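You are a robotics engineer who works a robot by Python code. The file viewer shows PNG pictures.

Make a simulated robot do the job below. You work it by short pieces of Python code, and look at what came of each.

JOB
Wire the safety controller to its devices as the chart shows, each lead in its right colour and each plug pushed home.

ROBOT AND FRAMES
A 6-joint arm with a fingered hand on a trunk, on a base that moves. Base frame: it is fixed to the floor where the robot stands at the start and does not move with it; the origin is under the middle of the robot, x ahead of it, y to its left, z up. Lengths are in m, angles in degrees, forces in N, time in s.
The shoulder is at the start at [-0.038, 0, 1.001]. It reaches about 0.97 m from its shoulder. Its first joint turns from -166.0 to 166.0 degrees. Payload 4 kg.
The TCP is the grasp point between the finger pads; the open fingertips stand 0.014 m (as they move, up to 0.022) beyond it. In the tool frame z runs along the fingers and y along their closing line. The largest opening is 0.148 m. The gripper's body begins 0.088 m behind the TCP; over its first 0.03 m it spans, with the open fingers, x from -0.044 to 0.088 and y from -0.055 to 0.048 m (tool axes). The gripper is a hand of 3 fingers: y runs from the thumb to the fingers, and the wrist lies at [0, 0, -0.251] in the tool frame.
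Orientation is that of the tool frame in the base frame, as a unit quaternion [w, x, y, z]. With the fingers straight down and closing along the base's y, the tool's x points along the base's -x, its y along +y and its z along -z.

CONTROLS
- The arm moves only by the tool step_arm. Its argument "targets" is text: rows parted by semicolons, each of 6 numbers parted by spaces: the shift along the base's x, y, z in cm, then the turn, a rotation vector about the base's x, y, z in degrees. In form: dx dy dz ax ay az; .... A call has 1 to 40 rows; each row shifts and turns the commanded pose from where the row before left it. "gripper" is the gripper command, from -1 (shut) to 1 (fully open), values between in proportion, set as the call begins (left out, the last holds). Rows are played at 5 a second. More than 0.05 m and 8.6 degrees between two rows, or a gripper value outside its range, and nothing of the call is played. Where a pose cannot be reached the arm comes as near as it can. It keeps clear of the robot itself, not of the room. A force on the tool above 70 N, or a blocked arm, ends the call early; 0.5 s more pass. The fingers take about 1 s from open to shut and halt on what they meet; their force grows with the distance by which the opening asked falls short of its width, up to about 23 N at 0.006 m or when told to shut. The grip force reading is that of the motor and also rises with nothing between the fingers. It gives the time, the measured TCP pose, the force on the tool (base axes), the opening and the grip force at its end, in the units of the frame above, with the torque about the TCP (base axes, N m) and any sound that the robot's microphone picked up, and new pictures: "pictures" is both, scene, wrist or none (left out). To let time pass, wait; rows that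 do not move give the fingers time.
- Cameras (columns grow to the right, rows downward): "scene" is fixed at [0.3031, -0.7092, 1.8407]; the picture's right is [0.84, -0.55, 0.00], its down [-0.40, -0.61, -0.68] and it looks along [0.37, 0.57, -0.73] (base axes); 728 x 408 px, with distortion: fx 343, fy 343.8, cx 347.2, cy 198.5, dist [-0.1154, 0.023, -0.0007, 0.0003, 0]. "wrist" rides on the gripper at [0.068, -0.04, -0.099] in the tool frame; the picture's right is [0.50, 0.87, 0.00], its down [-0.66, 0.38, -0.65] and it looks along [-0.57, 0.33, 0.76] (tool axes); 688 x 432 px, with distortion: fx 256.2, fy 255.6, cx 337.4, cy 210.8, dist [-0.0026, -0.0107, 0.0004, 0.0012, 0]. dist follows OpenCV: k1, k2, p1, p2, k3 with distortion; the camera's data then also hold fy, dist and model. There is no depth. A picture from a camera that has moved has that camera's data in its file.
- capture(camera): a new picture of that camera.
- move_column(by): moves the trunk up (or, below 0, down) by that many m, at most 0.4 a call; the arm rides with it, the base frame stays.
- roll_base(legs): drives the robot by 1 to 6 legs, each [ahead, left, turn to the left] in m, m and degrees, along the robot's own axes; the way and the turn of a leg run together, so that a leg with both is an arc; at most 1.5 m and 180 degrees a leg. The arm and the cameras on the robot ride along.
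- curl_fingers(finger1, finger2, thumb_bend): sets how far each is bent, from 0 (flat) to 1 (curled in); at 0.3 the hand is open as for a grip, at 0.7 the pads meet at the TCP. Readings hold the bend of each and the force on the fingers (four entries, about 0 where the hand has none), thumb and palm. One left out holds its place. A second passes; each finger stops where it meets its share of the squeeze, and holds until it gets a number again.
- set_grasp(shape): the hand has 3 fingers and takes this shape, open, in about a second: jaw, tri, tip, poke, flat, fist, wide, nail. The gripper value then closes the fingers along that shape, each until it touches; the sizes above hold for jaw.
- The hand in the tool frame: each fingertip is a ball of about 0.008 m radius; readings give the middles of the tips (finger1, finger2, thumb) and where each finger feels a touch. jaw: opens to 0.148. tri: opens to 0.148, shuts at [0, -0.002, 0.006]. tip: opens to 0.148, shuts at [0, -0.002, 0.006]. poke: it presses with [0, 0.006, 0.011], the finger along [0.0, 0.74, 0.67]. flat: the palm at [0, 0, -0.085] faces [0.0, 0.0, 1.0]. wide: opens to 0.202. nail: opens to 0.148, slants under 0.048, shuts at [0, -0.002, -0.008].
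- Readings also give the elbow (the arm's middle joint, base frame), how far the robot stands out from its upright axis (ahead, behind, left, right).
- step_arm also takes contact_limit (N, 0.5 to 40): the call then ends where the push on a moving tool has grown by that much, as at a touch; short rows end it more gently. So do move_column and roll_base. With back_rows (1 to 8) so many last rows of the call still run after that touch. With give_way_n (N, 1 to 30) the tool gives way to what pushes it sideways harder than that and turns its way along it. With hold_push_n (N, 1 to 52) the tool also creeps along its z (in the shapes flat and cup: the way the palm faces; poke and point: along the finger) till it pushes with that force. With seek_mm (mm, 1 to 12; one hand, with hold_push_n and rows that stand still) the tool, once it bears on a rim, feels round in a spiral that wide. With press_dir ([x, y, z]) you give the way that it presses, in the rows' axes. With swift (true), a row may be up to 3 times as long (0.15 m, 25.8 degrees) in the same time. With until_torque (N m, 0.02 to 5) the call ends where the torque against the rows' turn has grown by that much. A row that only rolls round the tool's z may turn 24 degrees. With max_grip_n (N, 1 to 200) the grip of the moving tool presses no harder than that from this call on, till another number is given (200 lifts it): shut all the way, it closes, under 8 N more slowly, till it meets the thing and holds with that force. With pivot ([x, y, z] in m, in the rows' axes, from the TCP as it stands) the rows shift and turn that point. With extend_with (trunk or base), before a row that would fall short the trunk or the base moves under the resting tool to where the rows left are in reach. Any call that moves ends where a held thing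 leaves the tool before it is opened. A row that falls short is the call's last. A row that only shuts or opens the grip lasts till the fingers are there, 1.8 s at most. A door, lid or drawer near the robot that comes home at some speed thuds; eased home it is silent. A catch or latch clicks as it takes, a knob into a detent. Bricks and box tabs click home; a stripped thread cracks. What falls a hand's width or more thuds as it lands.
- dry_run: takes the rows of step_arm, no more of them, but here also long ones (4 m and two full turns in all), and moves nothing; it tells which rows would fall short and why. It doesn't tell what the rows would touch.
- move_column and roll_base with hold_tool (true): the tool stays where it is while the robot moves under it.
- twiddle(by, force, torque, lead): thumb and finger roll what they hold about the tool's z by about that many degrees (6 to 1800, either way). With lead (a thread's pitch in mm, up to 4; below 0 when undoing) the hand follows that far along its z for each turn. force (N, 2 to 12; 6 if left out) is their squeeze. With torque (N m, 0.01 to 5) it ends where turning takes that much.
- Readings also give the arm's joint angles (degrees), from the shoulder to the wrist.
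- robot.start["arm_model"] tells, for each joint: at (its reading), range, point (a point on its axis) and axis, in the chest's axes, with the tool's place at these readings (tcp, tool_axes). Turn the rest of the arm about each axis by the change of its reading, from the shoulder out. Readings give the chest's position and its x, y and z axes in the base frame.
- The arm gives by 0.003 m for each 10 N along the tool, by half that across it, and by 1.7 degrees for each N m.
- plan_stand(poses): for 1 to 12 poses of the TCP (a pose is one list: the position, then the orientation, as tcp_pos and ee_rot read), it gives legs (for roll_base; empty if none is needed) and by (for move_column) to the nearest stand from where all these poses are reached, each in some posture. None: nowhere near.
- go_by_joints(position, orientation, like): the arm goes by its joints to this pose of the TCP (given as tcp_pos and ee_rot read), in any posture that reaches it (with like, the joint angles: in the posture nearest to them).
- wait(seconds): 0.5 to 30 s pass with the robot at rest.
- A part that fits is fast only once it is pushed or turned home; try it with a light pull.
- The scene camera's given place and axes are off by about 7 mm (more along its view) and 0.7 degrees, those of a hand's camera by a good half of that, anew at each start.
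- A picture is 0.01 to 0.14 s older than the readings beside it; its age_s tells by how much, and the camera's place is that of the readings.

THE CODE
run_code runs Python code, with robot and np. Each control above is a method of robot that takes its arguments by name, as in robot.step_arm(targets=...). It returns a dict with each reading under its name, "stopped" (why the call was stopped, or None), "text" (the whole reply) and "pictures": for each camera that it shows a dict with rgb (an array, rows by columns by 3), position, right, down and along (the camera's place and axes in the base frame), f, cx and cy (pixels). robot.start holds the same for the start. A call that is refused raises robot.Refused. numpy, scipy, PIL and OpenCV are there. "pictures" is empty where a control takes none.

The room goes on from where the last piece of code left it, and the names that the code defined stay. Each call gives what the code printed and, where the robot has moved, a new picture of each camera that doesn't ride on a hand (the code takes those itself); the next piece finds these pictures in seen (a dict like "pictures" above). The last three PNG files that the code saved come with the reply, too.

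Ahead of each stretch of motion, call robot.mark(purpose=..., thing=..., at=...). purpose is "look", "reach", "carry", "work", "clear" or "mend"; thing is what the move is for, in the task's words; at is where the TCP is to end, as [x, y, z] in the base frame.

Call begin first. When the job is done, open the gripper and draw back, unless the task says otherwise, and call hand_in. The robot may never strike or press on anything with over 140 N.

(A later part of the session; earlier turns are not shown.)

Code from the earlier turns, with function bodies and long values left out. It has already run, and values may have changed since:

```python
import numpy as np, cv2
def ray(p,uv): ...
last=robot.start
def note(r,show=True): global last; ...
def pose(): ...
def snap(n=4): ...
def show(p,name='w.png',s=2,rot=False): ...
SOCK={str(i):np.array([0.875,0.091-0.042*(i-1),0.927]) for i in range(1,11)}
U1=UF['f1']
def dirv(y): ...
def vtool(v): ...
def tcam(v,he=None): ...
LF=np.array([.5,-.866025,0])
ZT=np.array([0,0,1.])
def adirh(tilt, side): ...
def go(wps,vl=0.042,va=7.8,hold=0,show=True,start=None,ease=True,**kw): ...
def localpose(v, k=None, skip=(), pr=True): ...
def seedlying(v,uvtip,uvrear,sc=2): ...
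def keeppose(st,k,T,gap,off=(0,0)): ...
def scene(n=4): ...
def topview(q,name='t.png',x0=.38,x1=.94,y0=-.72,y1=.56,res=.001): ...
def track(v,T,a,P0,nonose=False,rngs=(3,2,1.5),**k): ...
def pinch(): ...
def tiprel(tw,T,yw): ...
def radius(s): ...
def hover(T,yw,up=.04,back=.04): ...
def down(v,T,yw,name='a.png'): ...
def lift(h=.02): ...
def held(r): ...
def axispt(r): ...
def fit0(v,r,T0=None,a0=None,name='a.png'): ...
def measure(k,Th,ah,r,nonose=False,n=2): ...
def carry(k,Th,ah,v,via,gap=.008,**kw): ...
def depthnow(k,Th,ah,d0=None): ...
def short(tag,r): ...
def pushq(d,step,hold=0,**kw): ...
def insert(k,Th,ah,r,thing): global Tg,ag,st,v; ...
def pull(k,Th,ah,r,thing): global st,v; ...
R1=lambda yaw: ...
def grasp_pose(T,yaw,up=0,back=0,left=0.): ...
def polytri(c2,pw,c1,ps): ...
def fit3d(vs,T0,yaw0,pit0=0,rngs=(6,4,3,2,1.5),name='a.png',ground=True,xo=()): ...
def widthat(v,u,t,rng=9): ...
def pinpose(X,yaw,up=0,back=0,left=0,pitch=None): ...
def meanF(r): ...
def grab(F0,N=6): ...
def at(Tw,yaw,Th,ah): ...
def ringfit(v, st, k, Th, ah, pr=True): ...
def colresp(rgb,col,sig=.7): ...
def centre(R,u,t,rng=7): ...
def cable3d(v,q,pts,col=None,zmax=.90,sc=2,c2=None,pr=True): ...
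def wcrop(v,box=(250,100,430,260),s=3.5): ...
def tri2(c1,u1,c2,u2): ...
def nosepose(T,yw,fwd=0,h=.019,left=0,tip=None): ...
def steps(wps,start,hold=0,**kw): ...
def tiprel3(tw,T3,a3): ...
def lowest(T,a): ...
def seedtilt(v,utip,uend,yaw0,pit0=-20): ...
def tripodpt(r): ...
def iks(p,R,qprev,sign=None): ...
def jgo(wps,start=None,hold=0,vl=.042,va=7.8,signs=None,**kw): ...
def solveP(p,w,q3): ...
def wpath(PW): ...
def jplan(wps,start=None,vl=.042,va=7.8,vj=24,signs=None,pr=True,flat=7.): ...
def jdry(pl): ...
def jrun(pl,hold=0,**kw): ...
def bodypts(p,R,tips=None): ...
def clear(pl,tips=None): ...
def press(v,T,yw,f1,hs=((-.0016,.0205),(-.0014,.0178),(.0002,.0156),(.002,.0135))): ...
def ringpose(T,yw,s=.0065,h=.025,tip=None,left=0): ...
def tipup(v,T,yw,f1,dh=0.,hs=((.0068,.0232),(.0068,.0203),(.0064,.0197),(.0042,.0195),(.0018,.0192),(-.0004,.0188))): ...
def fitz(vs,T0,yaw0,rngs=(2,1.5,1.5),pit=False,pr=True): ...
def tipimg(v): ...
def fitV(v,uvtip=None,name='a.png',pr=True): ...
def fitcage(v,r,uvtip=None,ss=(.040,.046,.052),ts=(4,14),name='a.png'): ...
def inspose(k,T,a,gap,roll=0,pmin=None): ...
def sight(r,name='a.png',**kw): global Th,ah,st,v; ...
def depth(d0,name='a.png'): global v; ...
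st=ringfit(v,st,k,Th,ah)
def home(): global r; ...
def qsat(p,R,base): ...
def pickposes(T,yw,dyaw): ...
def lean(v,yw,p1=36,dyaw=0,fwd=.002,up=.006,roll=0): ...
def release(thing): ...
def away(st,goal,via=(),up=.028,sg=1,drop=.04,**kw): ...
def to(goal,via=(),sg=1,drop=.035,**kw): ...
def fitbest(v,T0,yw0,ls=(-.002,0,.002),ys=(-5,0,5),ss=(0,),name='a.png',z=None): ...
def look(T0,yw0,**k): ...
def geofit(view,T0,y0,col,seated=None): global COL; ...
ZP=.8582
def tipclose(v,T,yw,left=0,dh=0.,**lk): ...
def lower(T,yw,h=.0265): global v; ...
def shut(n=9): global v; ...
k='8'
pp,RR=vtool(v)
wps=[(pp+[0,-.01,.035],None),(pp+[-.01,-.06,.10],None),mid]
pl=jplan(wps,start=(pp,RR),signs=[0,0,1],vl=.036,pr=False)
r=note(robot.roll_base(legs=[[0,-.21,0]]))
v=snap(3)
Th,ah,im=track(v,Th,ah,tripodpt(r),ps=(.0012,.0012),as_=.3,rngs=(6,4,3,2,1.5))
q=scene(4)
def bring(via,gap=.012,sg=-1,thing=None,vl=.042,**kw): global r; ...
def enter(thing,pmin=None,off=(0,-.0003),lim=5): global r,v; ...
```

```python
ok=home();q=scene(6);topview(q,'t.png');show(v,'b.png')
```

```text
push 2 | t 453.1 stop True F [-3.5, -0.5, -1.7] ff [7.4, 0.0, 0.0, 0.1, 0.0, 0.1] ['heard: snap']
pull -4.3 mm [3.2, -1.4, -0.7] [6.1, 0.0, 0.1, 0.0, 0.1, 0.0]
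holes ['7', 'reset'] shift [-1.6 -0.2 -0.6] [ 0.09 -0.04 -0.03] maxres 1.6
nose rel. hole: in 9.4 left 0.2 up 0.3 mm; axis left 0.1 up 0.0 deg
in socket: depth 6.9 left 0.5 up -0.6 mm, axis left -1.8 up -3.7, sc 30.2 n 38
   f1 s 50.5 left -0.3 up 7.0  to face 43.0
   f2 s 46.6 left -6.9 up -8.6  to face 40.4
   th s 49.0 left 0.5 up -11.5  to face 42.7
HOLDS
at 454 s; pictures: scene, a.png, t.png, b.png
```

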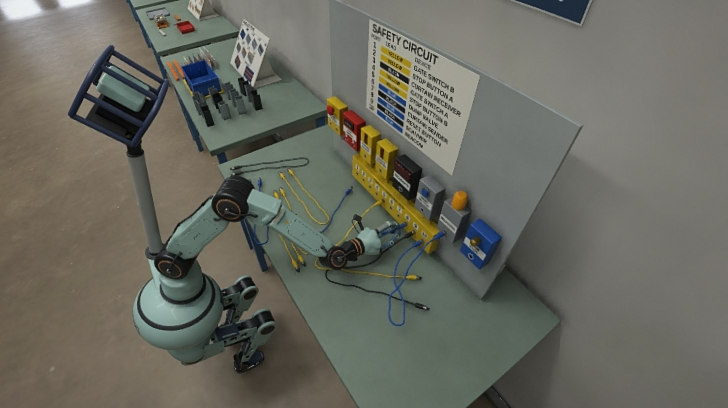

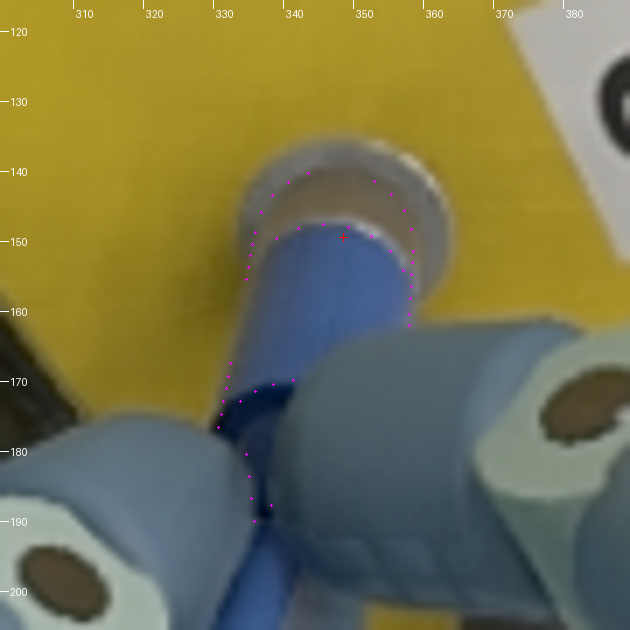

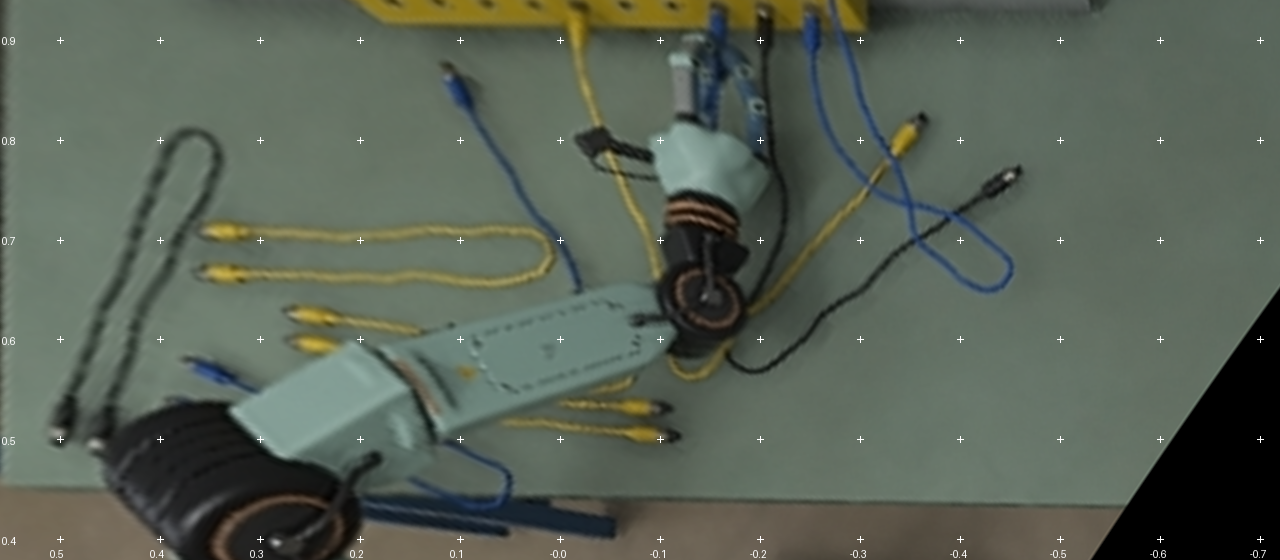

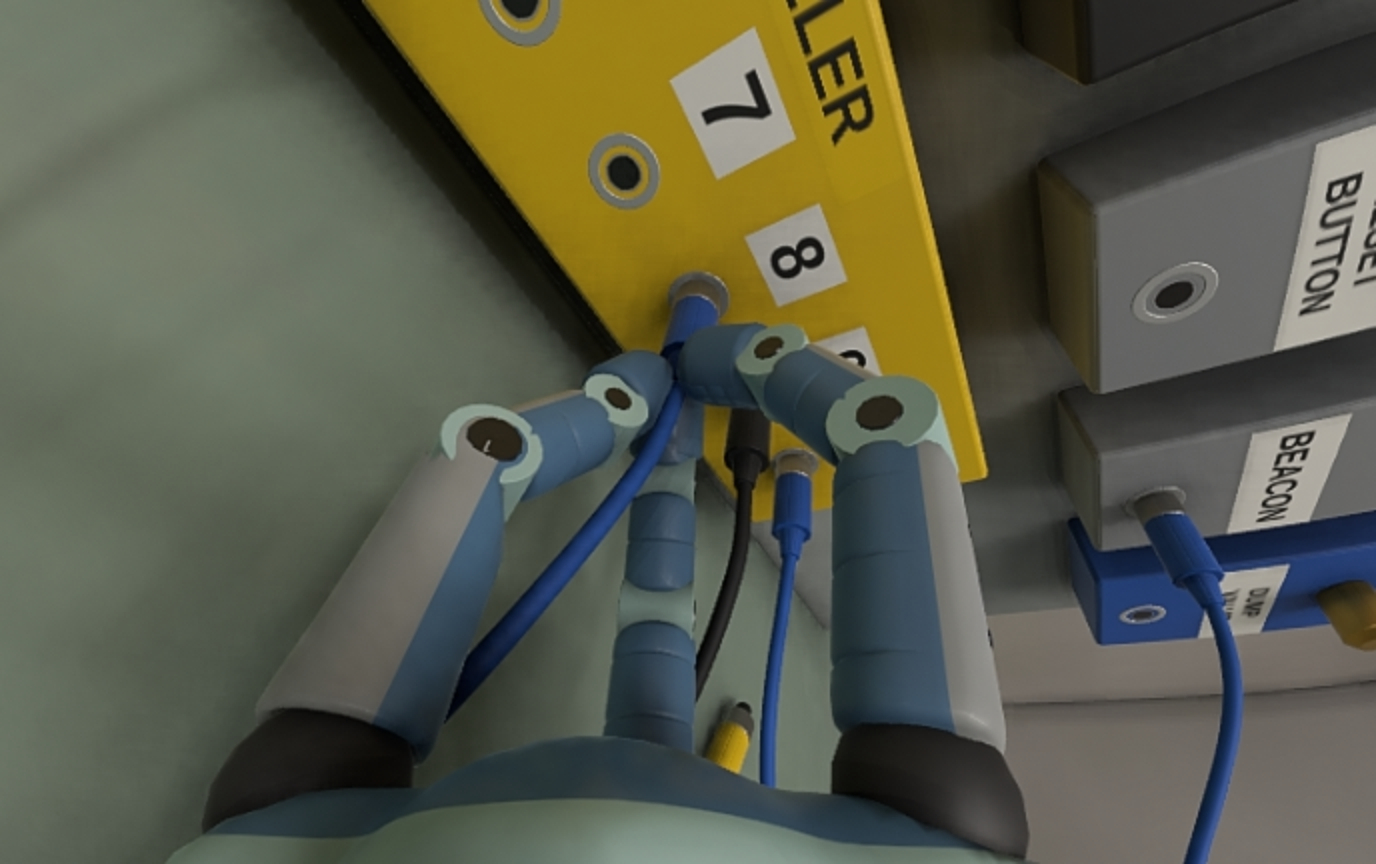

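```python
T0=np.array([.878,.113,ZP]);yw0=27
goal=ringpose(T0,yw0,s=.032,h=.045)
pl=away(vtool(v),goal,via=[[.765,-.08,.985]]);ok=jdry(pl);clear(pl)
if ok:
    r=release('blue lead plug in port 8')
    robot.mark(purpose='reach',thing='blue lead plug for the reset button',at=list(map(float,goal[0])))
    r=jrun(away(pose(),goal,via=[[.765,-.08,.985]],pr=False),hold=1)
    v,T,yw=look(T0,yw0,rad=.016,dy=12);q=scene(4);topview(q,'t.png')
```

```text
rows 15 q end [ 8. 27. 54.  5. 81. 24.] J4 [-53, -51, -47, -41, -35, -33, -31, -25, -20, -15, -10, -5, -1, 3, 5] J5 [-51, -45, -37, -26, -14, 0, 13, 24, 34, 44, 53, 61, 69, 77, 81] J6 range 24.0 104.0 pitch [8, 11, 14, 18, 23, 29, 36, 42, 49, 56, 63, 69, 76, 82, 85]
dry: every row is in reach
max x [0.868, 0.853, 0.836, 0.824, 0.818, 0.814, 0.816, 0.826, 0.836, 0.844, 0.852, 0.858, 0.865, 0.87, 0.872] 
lowest mm [43, 59, 69, 78, 87, 97, 101, 95, 87, 81, 75, 69, 57, 40, 30]
opened [0.52, 0.65, 0.65] [0.4, 0.0, 0.2] [0.0, 0.0, 0.0, 0.1, 0.1, 0.0]
moved | t 458.3 None err mm 0.7 deg 0.3 q [8.4, 27.6, 0.0, 54.0, 4.7, 81.2, 24.2] F [-0.1, 0.2, -0.4] ff [0.0, 0.1, 0.0, 0.1, 0.0, 0.0] []
seek score 1.12 [0.875  0.115  0.8582] 27.0
plug tip [0.8769 0.1168] yaw 27.2 64 61 sc [51, 44, 43, 40, 39, 39]
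at 458 s; pictures: scene, a.png, b.png, t.png
```

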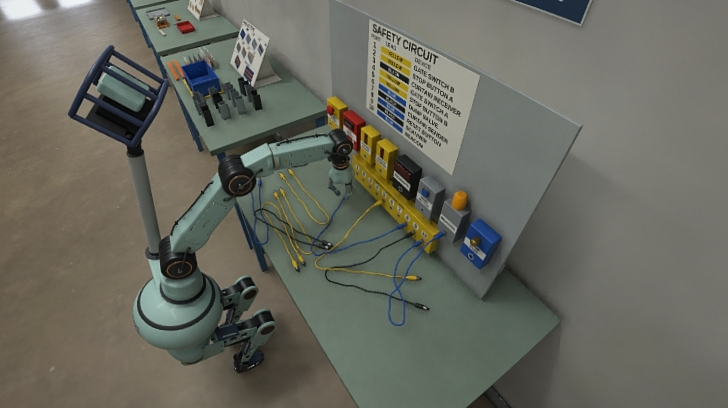

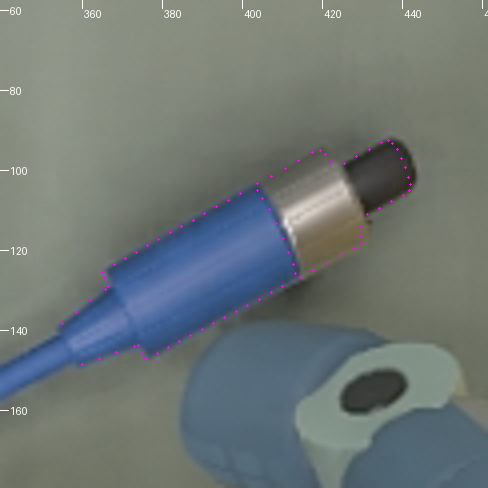

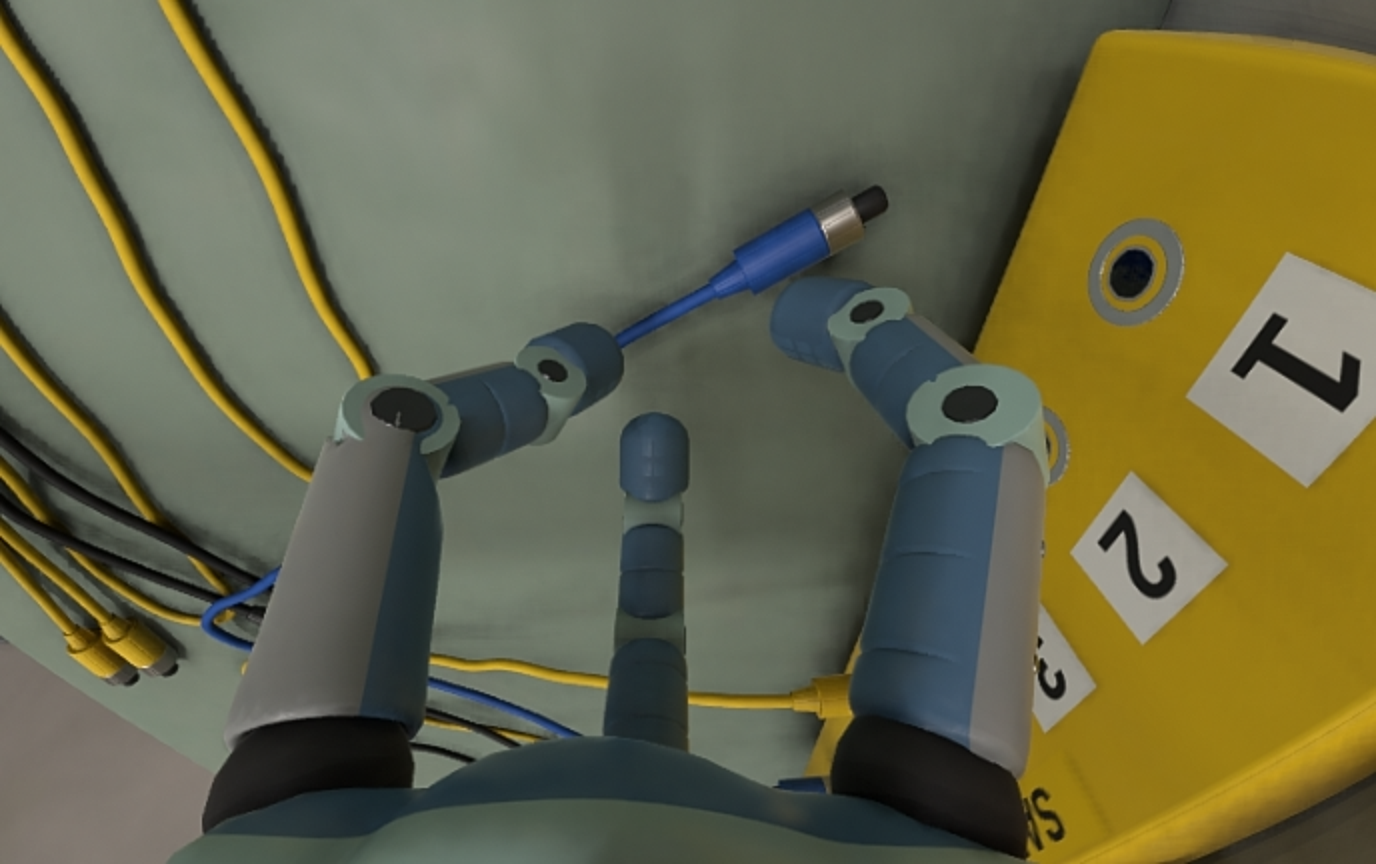

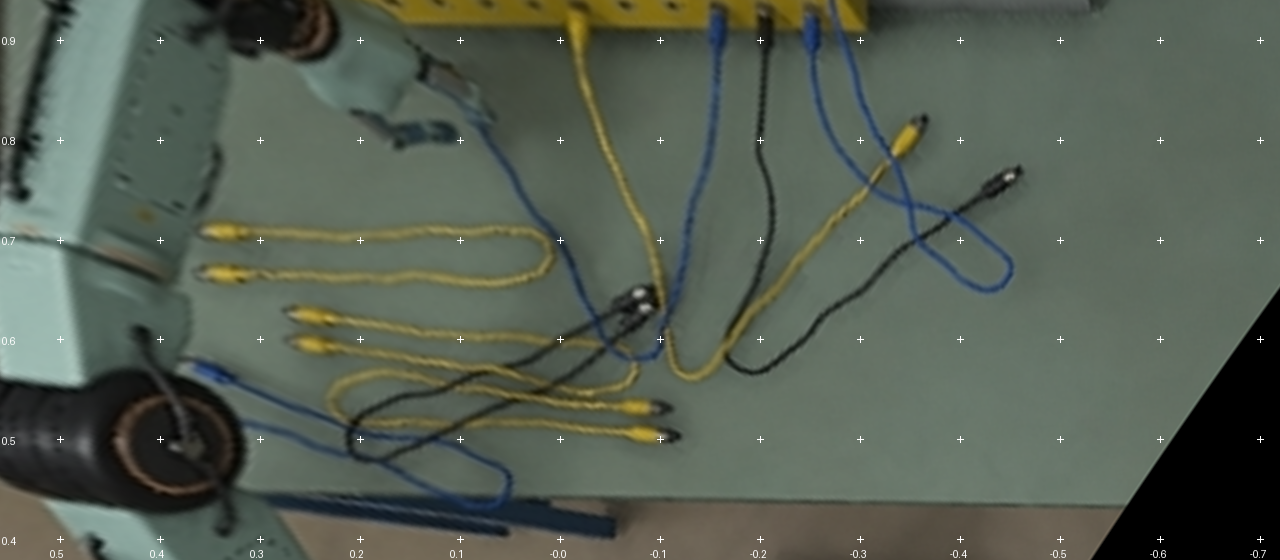

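```python
W=[ringpose(T,yw,s,h) for s,h in((.029,.037),(.028,.028),(.028,.0228),(.028,.0203),(.031,.0203),(.038,.0203),(.045,.0203),(.052,.0203),(.054,.0215),(.052,.027),(.042,.0275),(.034,.027))]
clear((W,None))
r=steps(W,vtool(v),hold=1);print(r['stopped'],r['ft_force'],r['finger forces'])
v,T,yw=look(T-dirv(yw)*.023,yw,rad=.012,dy=8);pp,RR=vtool(v);tiprel(pp+v['tips']@RR.T,T,yw);fitz([v],T,yw);print(v['tips'])
```

```text
max x [0.873, 0.874, 0.874, 0.874, 0.872, 0.865, 0.859, 0.853, 0.851, 0.853, 0.862, 0.869] 
lowest mm [22, 13, 8, 5, 5, 5, 5, 5, 6, 12, 12, 12]
None [-0.9, -0.7, -0.1] [0.0, 0.0, 0.1, 0.0, 0.0, 0.0]
seek score 0.45 [0.8614 0.1113 0.8582] 35.209459977066274
plug tip [0.8607 0.1082] yaw 35.8 19 18 sc [18, 16, 14, 13, 13, 12]
f1 s 15.0 left 2.8 up 18.0
f2 s 72.7 left -4.3 up 13.7
th s 67.6 left 25.4 up 13.8
tip [0.8651 0.104  0.8473] yaw 34.7 pitch -0.0 21 20 bias [-0.05]
[[ 0.0413  0.0231  0.0061]
 [-0.0151  0.0087  0.006 ]
 [ 0.0004 -0.0171  0.0059]]
at 462 s; pictures: scene, a.png, b.png
```

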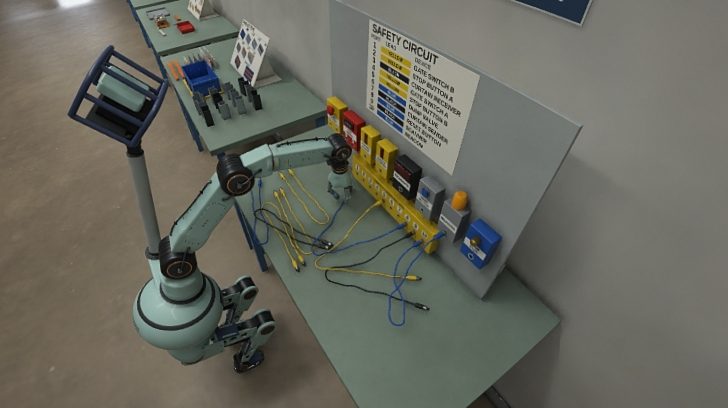

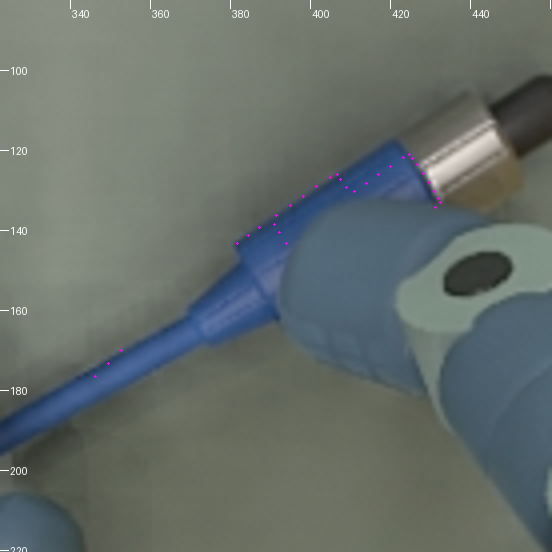

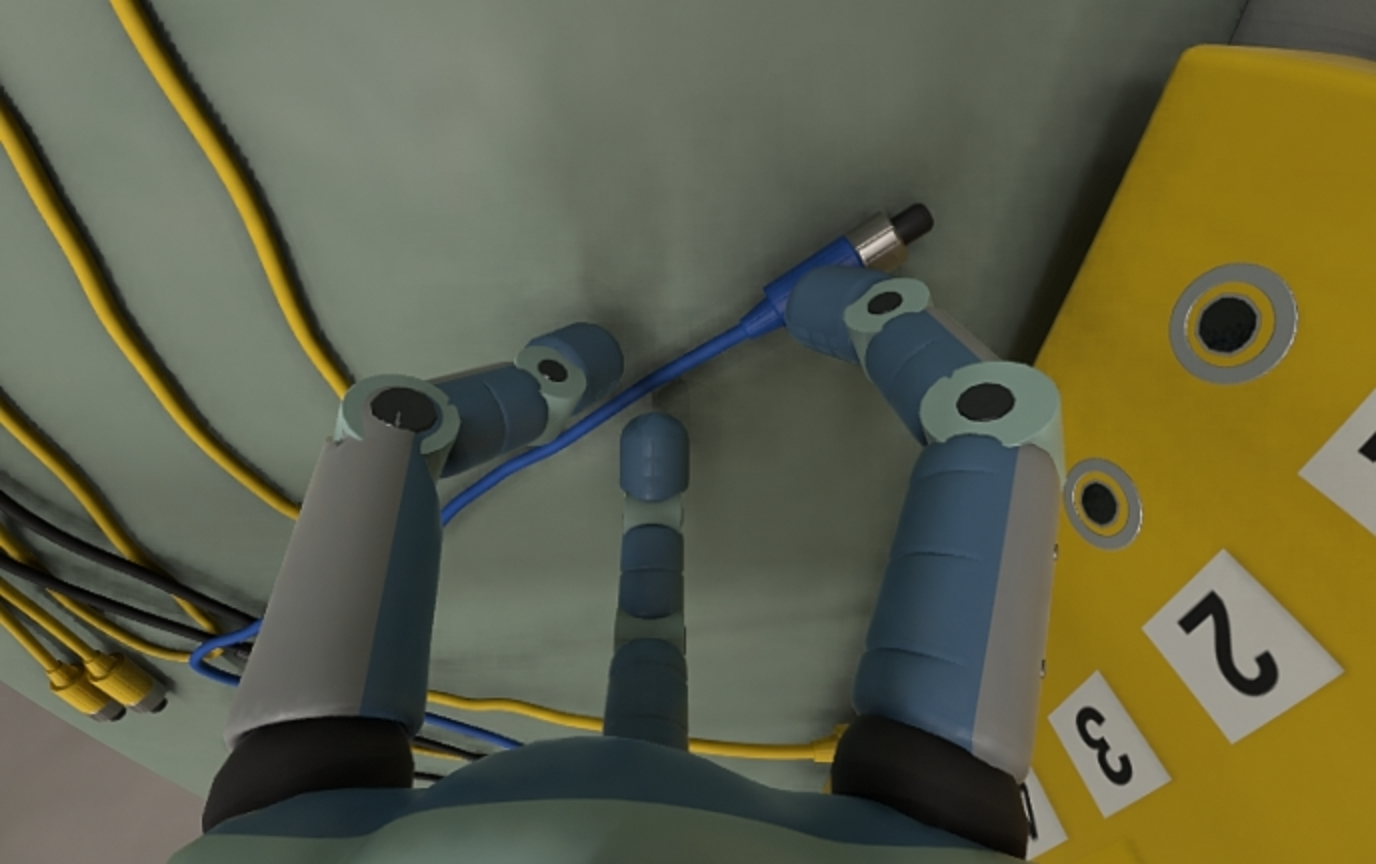

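```python
T,yw=seedlying(v,(927,214),(746,328));T,yw=fitbest(v,T,yw);pp,RR=vtool(v);tiprel(pp+v['tips']@RR.T,T,yw);print(SOCK['1'],SOCK['2'])
c=tcam(v);o=np.array(c['position'])
def onLF(u,l):
    d=ray(c,np.array(u)/2);t=(l-o@LF)/(d@LF);X=o+d*t;return np.array([X@U1,X[2]])*1e3
for nm,u in(('mid disc centre',(986,402)),('disc outer',(1060,402)),('disc inner',(921,402)),('prox outer',(1055,550)),('prox outer2',(1033,770)),('distal disc',(886,301)),('mid link outer',(995,355))):
    print(nm,[onLF(u,l).round(1) for l in(.012,.009,0,-.009)])
s_=localpose(v)
```

```text
plug tip [0.8759 0.1175] yaw 33.5 53 51 sc [49, 49, 49, 49, 49, 49]
f1 s 32.9 left 2.8 up 18.0
f2 s 90.2 left -6.6 up 13.7
th s 86.4 left 23.3 up 13.8
[0.90201009 0.11727602 0.91590288] [0.90128624 0.07331334 0.91590603]
mid disc centre [array([ 62.3, -48.9]), array([ 63. , -46.1]), array([ 65.4, -37.9]), array([ 67.8, -29.6])]
disc outer [array([ 69.3, -53.1]), array([ 70.4, -50.6]), array([ 73.8, -42.9]), array([ 77.2, -35.3])]
disc inner [array([ 55.1, -44.6]), array([ 55.5, -41.6]), array([ 56.8, -32.7]), array([ 58.1, -23.8])]
prox outer [array([ 59.3, -71.8]), array([ 59.9, -70.2]), array([ 61.8, -65.4]), array([ 63.7, -60.6])]
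prox outer2 [array([ 48.5, -90.3]), array([ 48.6, -89.6]), array([ 48.8, -87.7]), array([ 49.1, -85.7])]
distal disc [array([ 58.6, -16.8]), array([ 59.2, -12.5]), array([61. ,  0.7]), array([62.8, 13.8])]
mid link outer [array([ 66.9, -40.8]), array([ 68. , -37.7]), array([ 71. , -28.2]), array([ 74.1, -18.7])]
holes ['1', '2'] shift [ 0.6  0.9 -0.2] [-0.01  0.01  0.02] maxres 0.9
at 462 s; pictures: a.png
```

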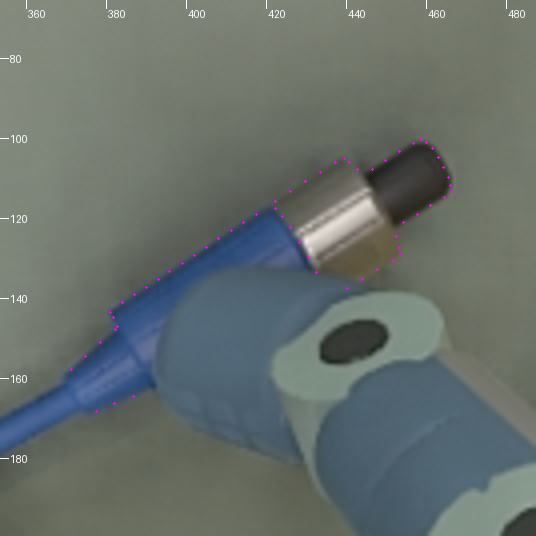

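```python
F1=U1*.0472+ZT*.006
g=ringpose(T,yw,s=.0091,h=.0265);r=go([g],vl=.009,va=3,start=vtool(v),hold=1,show=False,contact_limit=5);print(r['stopped'])
v=snap(3);T,yw=fitbest(v,T,yw,ls=(-.001,.001),ys=(0,));pp,RR=vtool(v);tiprel(pp+v['tips']@RR.T,T,yw);fitz([v],T,yw);show(v,'b.png');print(v['tips'][0]);s_=localpose(v)
def knuckle(st):
    return max((st[0]+st[1]@(U1*.071+LF*l+ZT*-.05))[0] for l in(-.009,.009))
print(knuckle(s_),knuckle(ringpose(T,yw,.0014,.0165)))
```

```text
None
plug tip [0.8773 0.1193] yaw 33.5 57 55 sc [53, 53]
f1 s 9.0 left -0.5 up 18.5
f2 s 64.9 left -16.3 up 14.0
th s 64.4 left 13.8 up 14.2
tip [0.8771 0.1197 0.8589] yaw 33.6 pitch -0.0 58 56 bias [-0.2]
[0.0413 0.0231 0.0061]
no holes
0.8913681931701568 0.8970868914524696
at 463 s; pictures: scene, a.png, b.png
```

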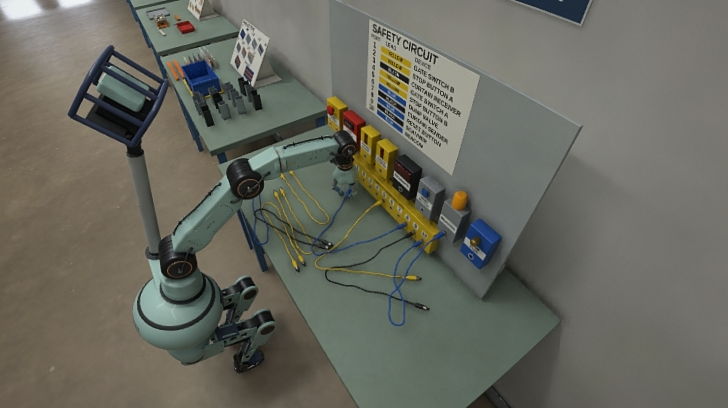

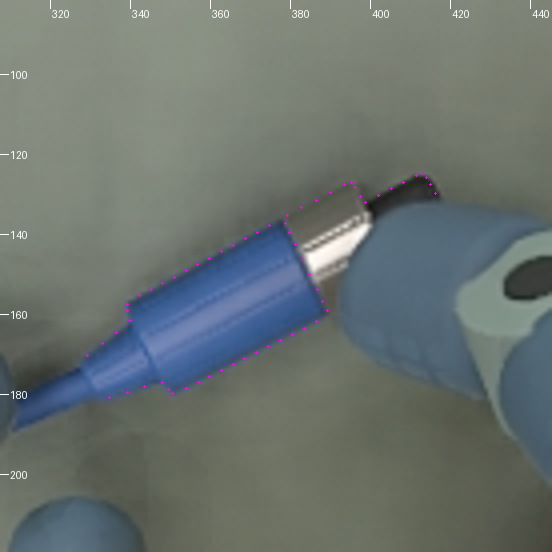

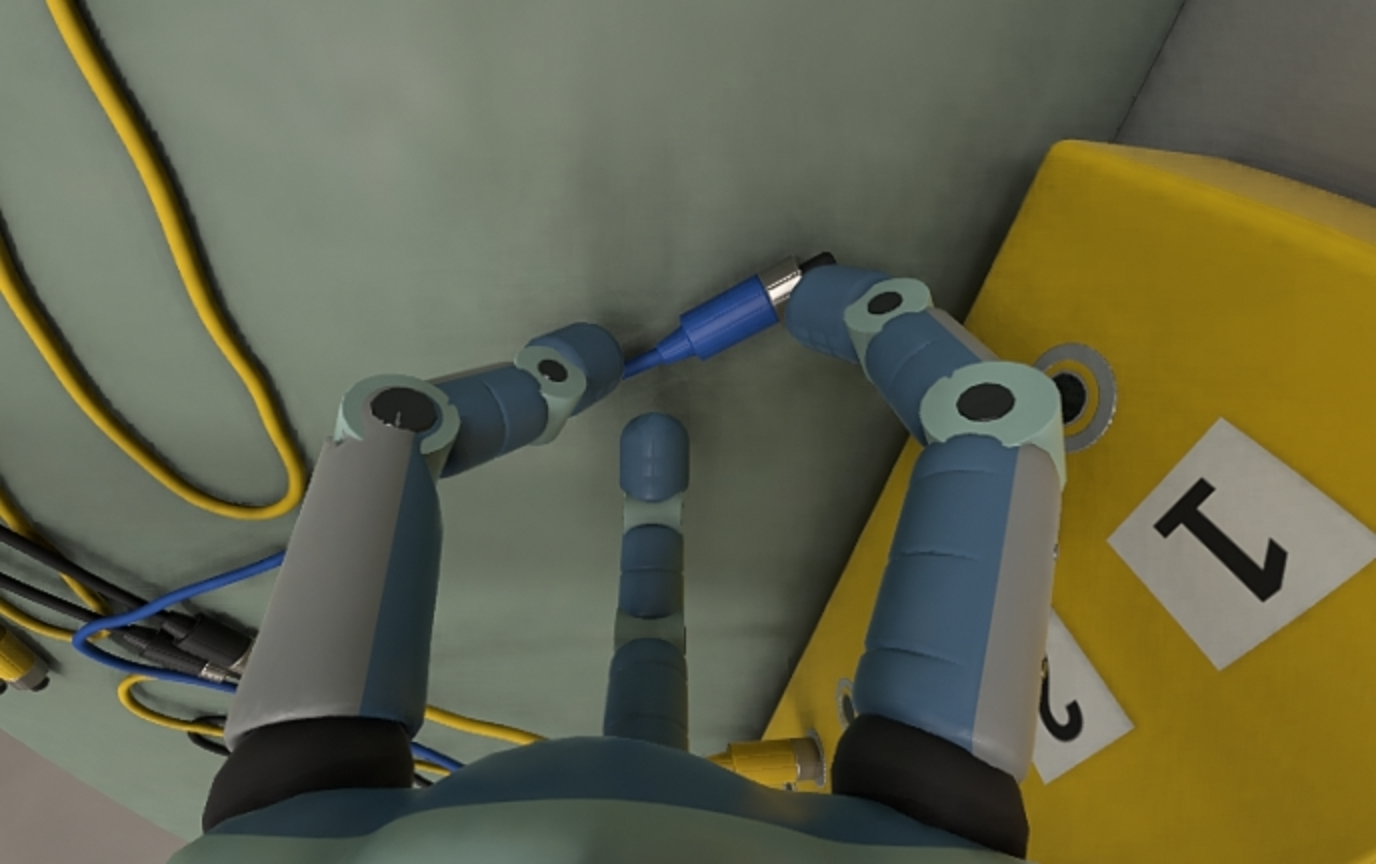

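```python
robot.mark(purpose='reach',thing='blue lead plug for the reset button',at=list(map(float,ringpose(T,yw,.0014,.0165)[0])))
ok=tipclose(v,T,yw,p1=36,dyaw=-6,fwd=0);print(ok)
v=snap(3);show(v,'b.png');print(last['fingertips'])
```

```text
n 14 q end [ 20.  14. 100.  81.  40. -47.] min [  7.  14.  47.   5.  39. -47.] max [ 20.  34. 100.  81.  82.  19.] maxstep [ 2.  5. 10. 16. 10. 16.] err 0.000
dry: every row is in reach
464.9 [2.7, 0.0, 0.0, 0.0, 0.0, 0.0] [-0.7, -0.4, 2.8] tip heights [18.4 14.6 14.7] f1 r 47.8 left 3.6
466.1 [0.3, 0.1, 0.0, 0.0, 0.1, 0.0] [0.9, 0.8, 0.2] tip heights [16.9 13.  13.8] f1 r 50.3 left 7.3
False
[[0.0472, 0.0188, 0.006], [-0.0065, 0.0041, 0.0053], [0.0, -0.0069, 0.0045]]
at 466 s; pictures: scene, b.png
```

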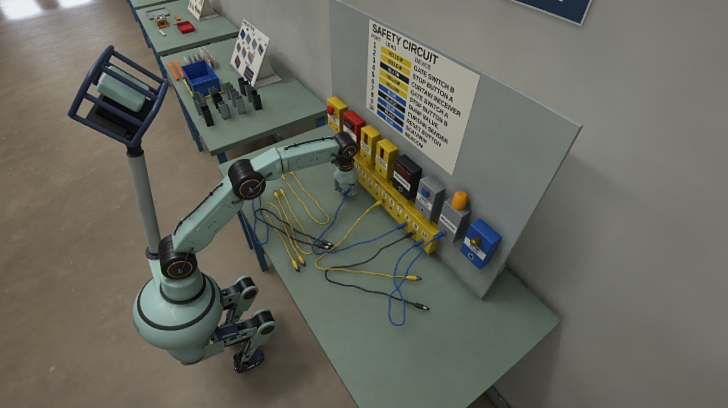

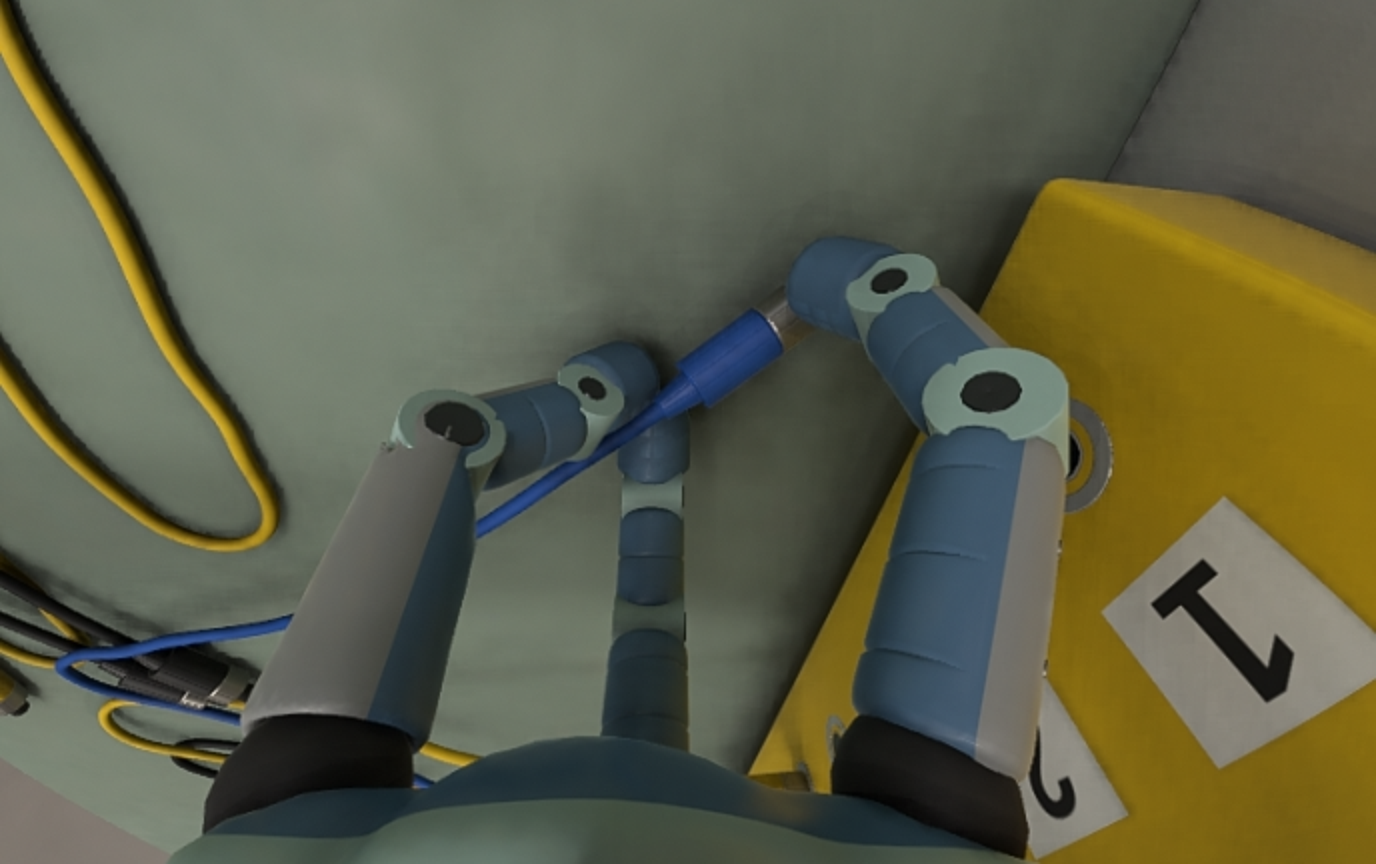

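```python
r=jrun(lean(vtool(v),yw,36,-6,fwd=0.001))
v=snap(2);wcrop(v,(280,100,420,240),5).save('c.png')
r=shut(12)
```

```text
moved | t 467.8 stopped in row 7: the held thing left the tool; the commanded pose is now the measured one err mm 3.2 deg 19.3 q [15.2, 16.6, 0.0, 84.7, 39.1, 45.2, -6.9] F [-0.3, -0.2, -1.6] ff [0.0, 0.1, 0.1, 0.0, 0.0, 0.0] []
470.8 [11.5, 0.0, 0.0, 0.0, 0.1, 0.1] [[0.0204, 0.0113, 0.0053], [-0.0026, 0.0053, 0.0076], [-0.0003, -0.0008, 0.0065]] [-0.1, 0.2, 1.9] 14.4
at 471 s; pictures: scene, c.png, b.png, a.png
```

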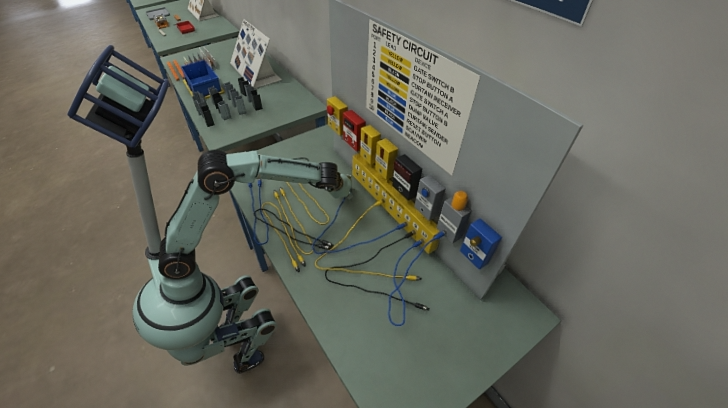

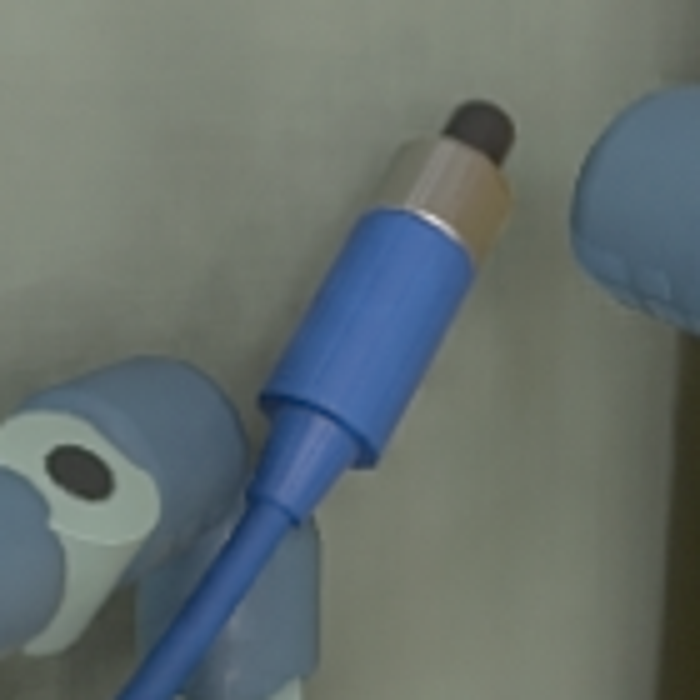

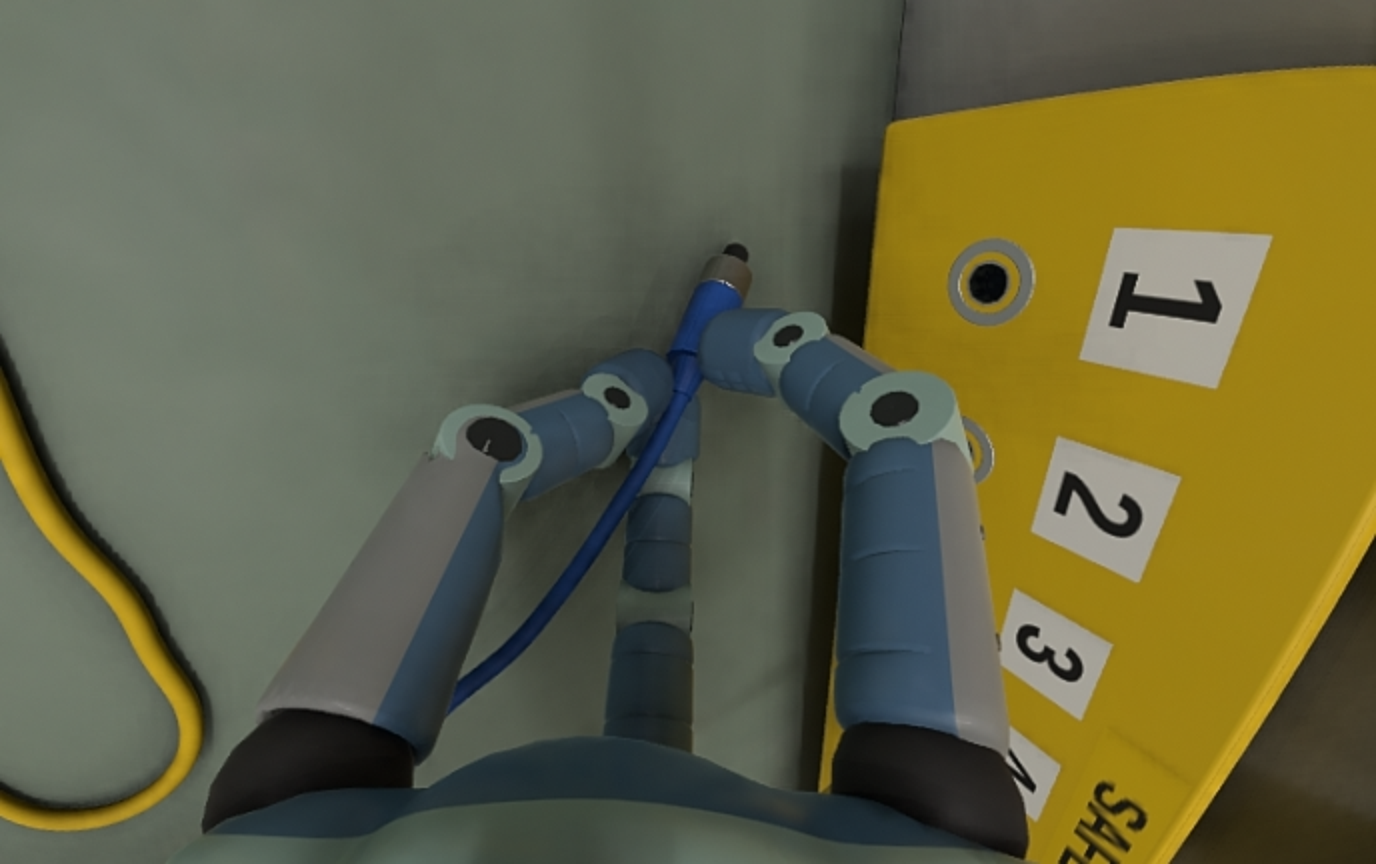

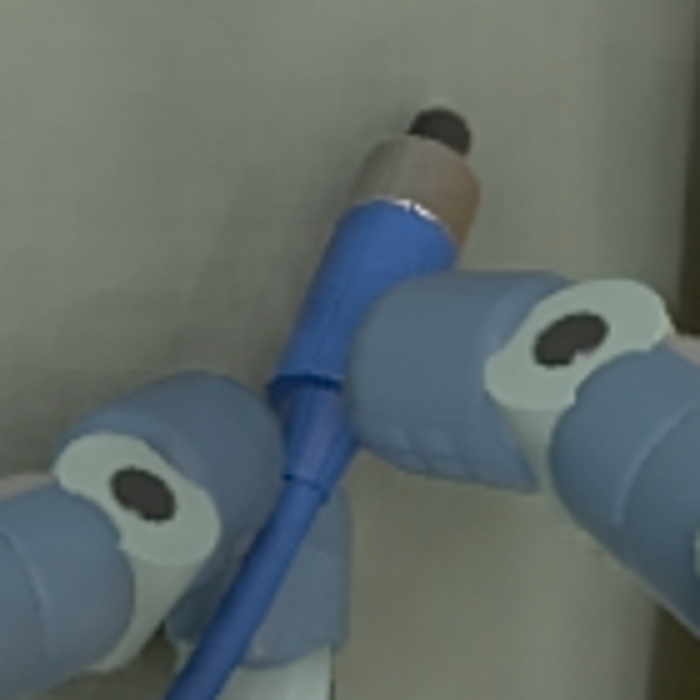

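```python
k='reset';pp,RR=vtool(v)
Tg_,ag_=np.array([.014,.006,.054]),adirh(np.radians(7),np.radians(2))
pa,Ra=inspose(k,Tg_,ag_,.06);mid=(pa+[0,.02,.005],Ra)
wps=[(pp+[-.015,-.004,.03],None),(pp+[-.05,-.04,.11],None),(np.array([.76,-.13,1.04]),None),mid]
pl=jplan(wps,start=(pp,RR),signs=[0,0,0,1],vl=.036);clear(pl,v['tips'])
if jdry(pl):
    robot.mark(purpose='carry',thing='blue lead plug to the reset button',at=list(map(float,inspose(k,Tg_,ag_,.012)[0])))
    r=jrun(pl);v=snap(3);show(v,'b.png');wcrop(v,(280,100,420,240),5).save('c.png');Th,ah=fitcage(v,r)
```

```text
rows 13 q end [ 50.  15.  96. 116.  54. -62.] J4 [43, 49, 55, 62, 68, 75, 81, 87, 94, 100, 106, 113, 116] J5 [46, 46, 47, 48, 48, 49, 50, 51, 51, 52, 53, 53, 54] J6 range -62.0 -10.0 pitch [53, 48, 44, 40, 36, 32, 28, 24, 20, 16, 12, 8, 6]
max x [0.855, 0.841, 0.827, 0.816, 0.808, 0.803, 0.798, 0.792, 0.787, 0.787, 0.791, 0.796, 0.799] 
lowest mm [21, 51, 81, 107, 125, 136, 143, 151, 158, 160, 158, 154, 149]
dry: every row is in reach
moved | t 474.2 None err mm 0.7 deg 0.2 q [49.9, 15.2, 0.0, 95.5, 115.7, 53.7, -61.3] F [-0.4, -0.3, -0.8] ff [4.9, 0.0, 0.0, 0.0, 0.1, 0.1] []
cage: tip [0.0169 0.0034 0.0553] tilt 8.2 side 8.1 s 49.6 off l 0.8 h -0.5 sc [(46, 50), (46, 50), (46, 50), (46, 50), (37, 49)]
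at 474 s; pictures: scene, b.png, c.png, a.png
```

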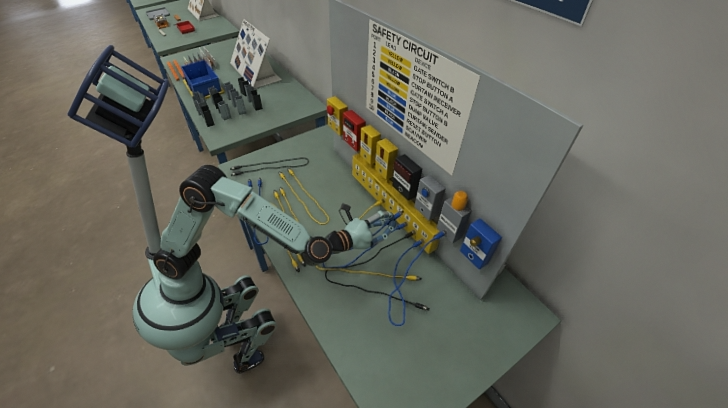

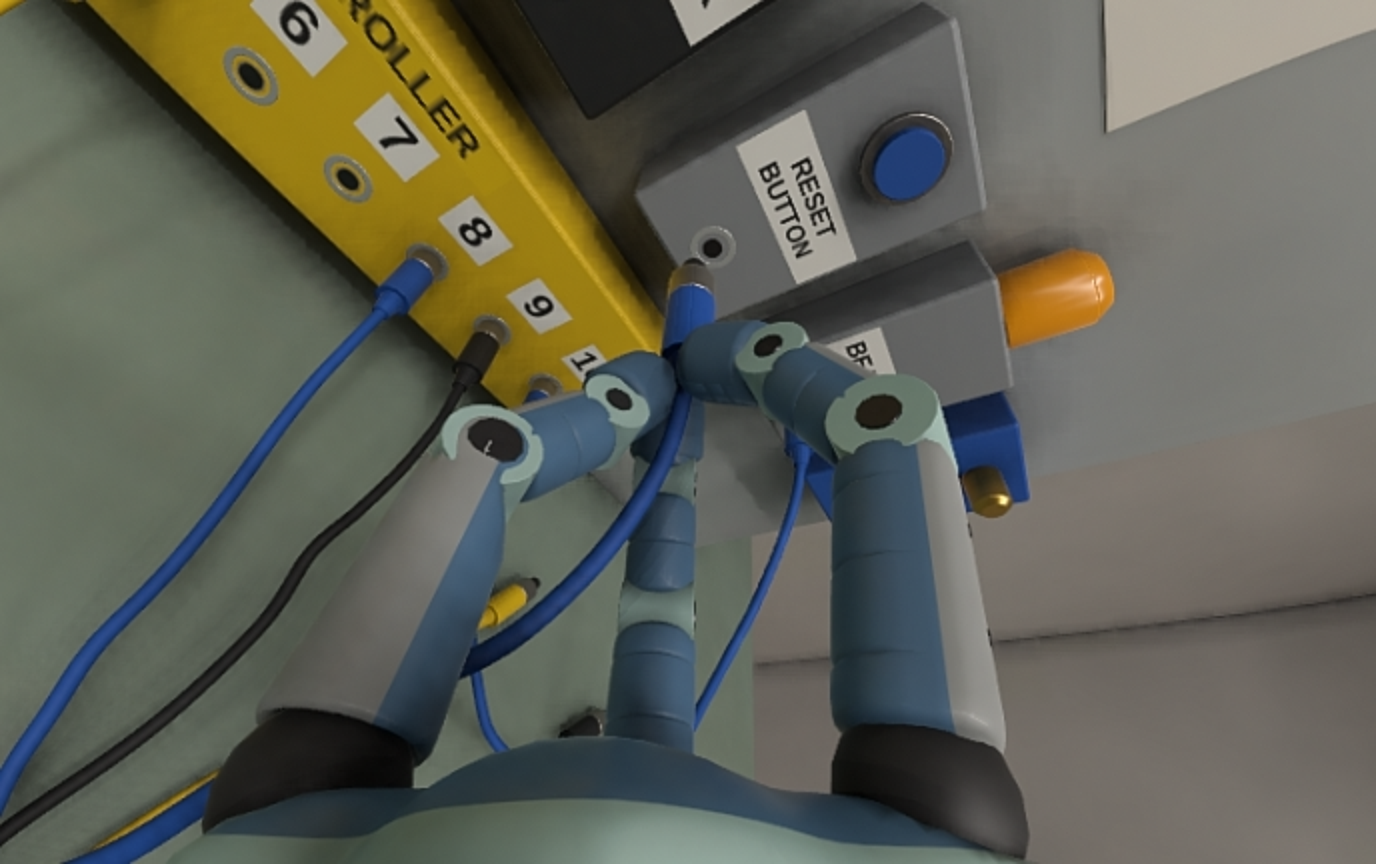

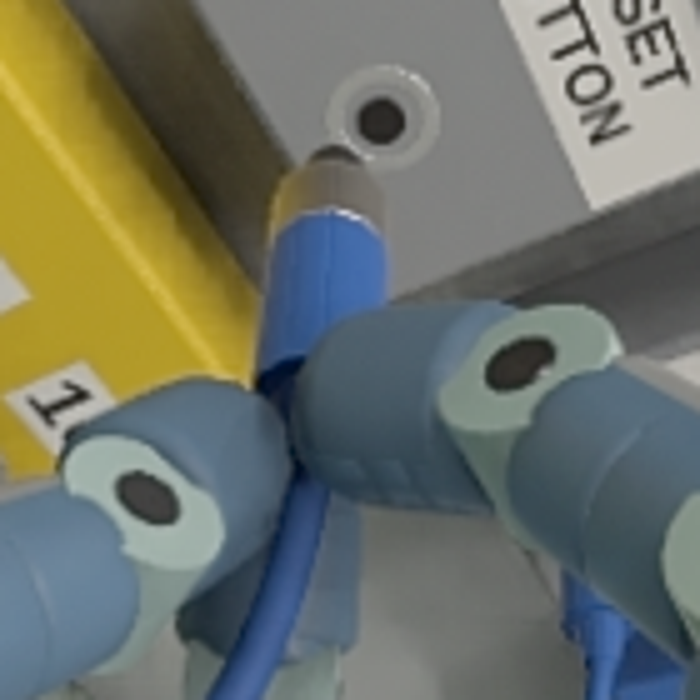

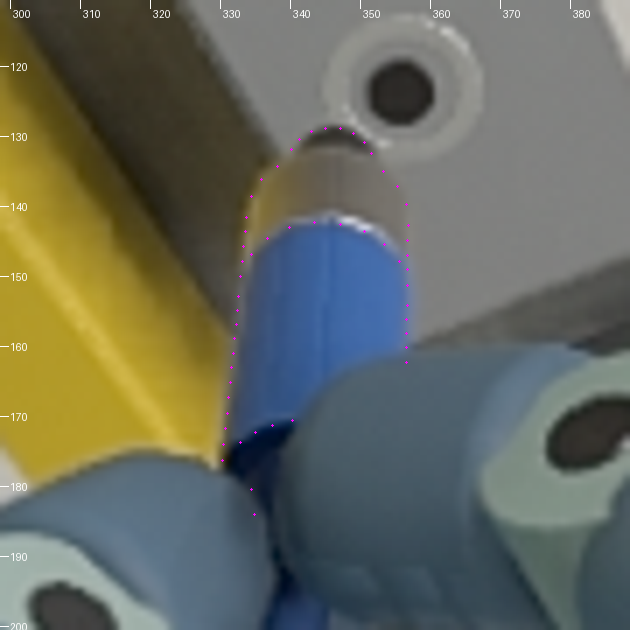

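```python
st=localpose(v,k);r=go([inspose(k,Th,ah,.025),inspose(k,Th,ah,.011)],vl=.016,va=3,start=st,hold=1,show=False);print(r['stopped'],r['finger forces']);e=sight(r)
```

```text
holes ['6', '7', 'reset'] shift [-2.1  0.1 -0.8] [ 0.09 -0.   -0.01] maxres 2.1
None [4.9, 0.0, 0.1, 0.0, 0.0, 0.0]
tip tool [0.0176 0.0028 0.0557] uv [345.6 132.3] tilt 9.0 side 9.7 s 0.0510 pinch-axis l 1.3 h -0.0 sc 43.3 53 bias [-0.26]
holes ['6', '7', 'reset'] shift [ 0.1 -0.3  1.5] [ 0.08 -0.05 -0.03] maxres 1.5
nose rel. hole: in -9.7 left 2.3 up -0.5 mm; axis left 1.7 up 0.5 deg
ring shift mm [ 0.03  0.22 -0.04] pts [35, 35] score 136
nose rel. hole: in -9.7 left 2.3 up -0.7 mm; axis left 1.7 up 0.5 deg
at 476 s; pictures: scene, b.png, a.png
```

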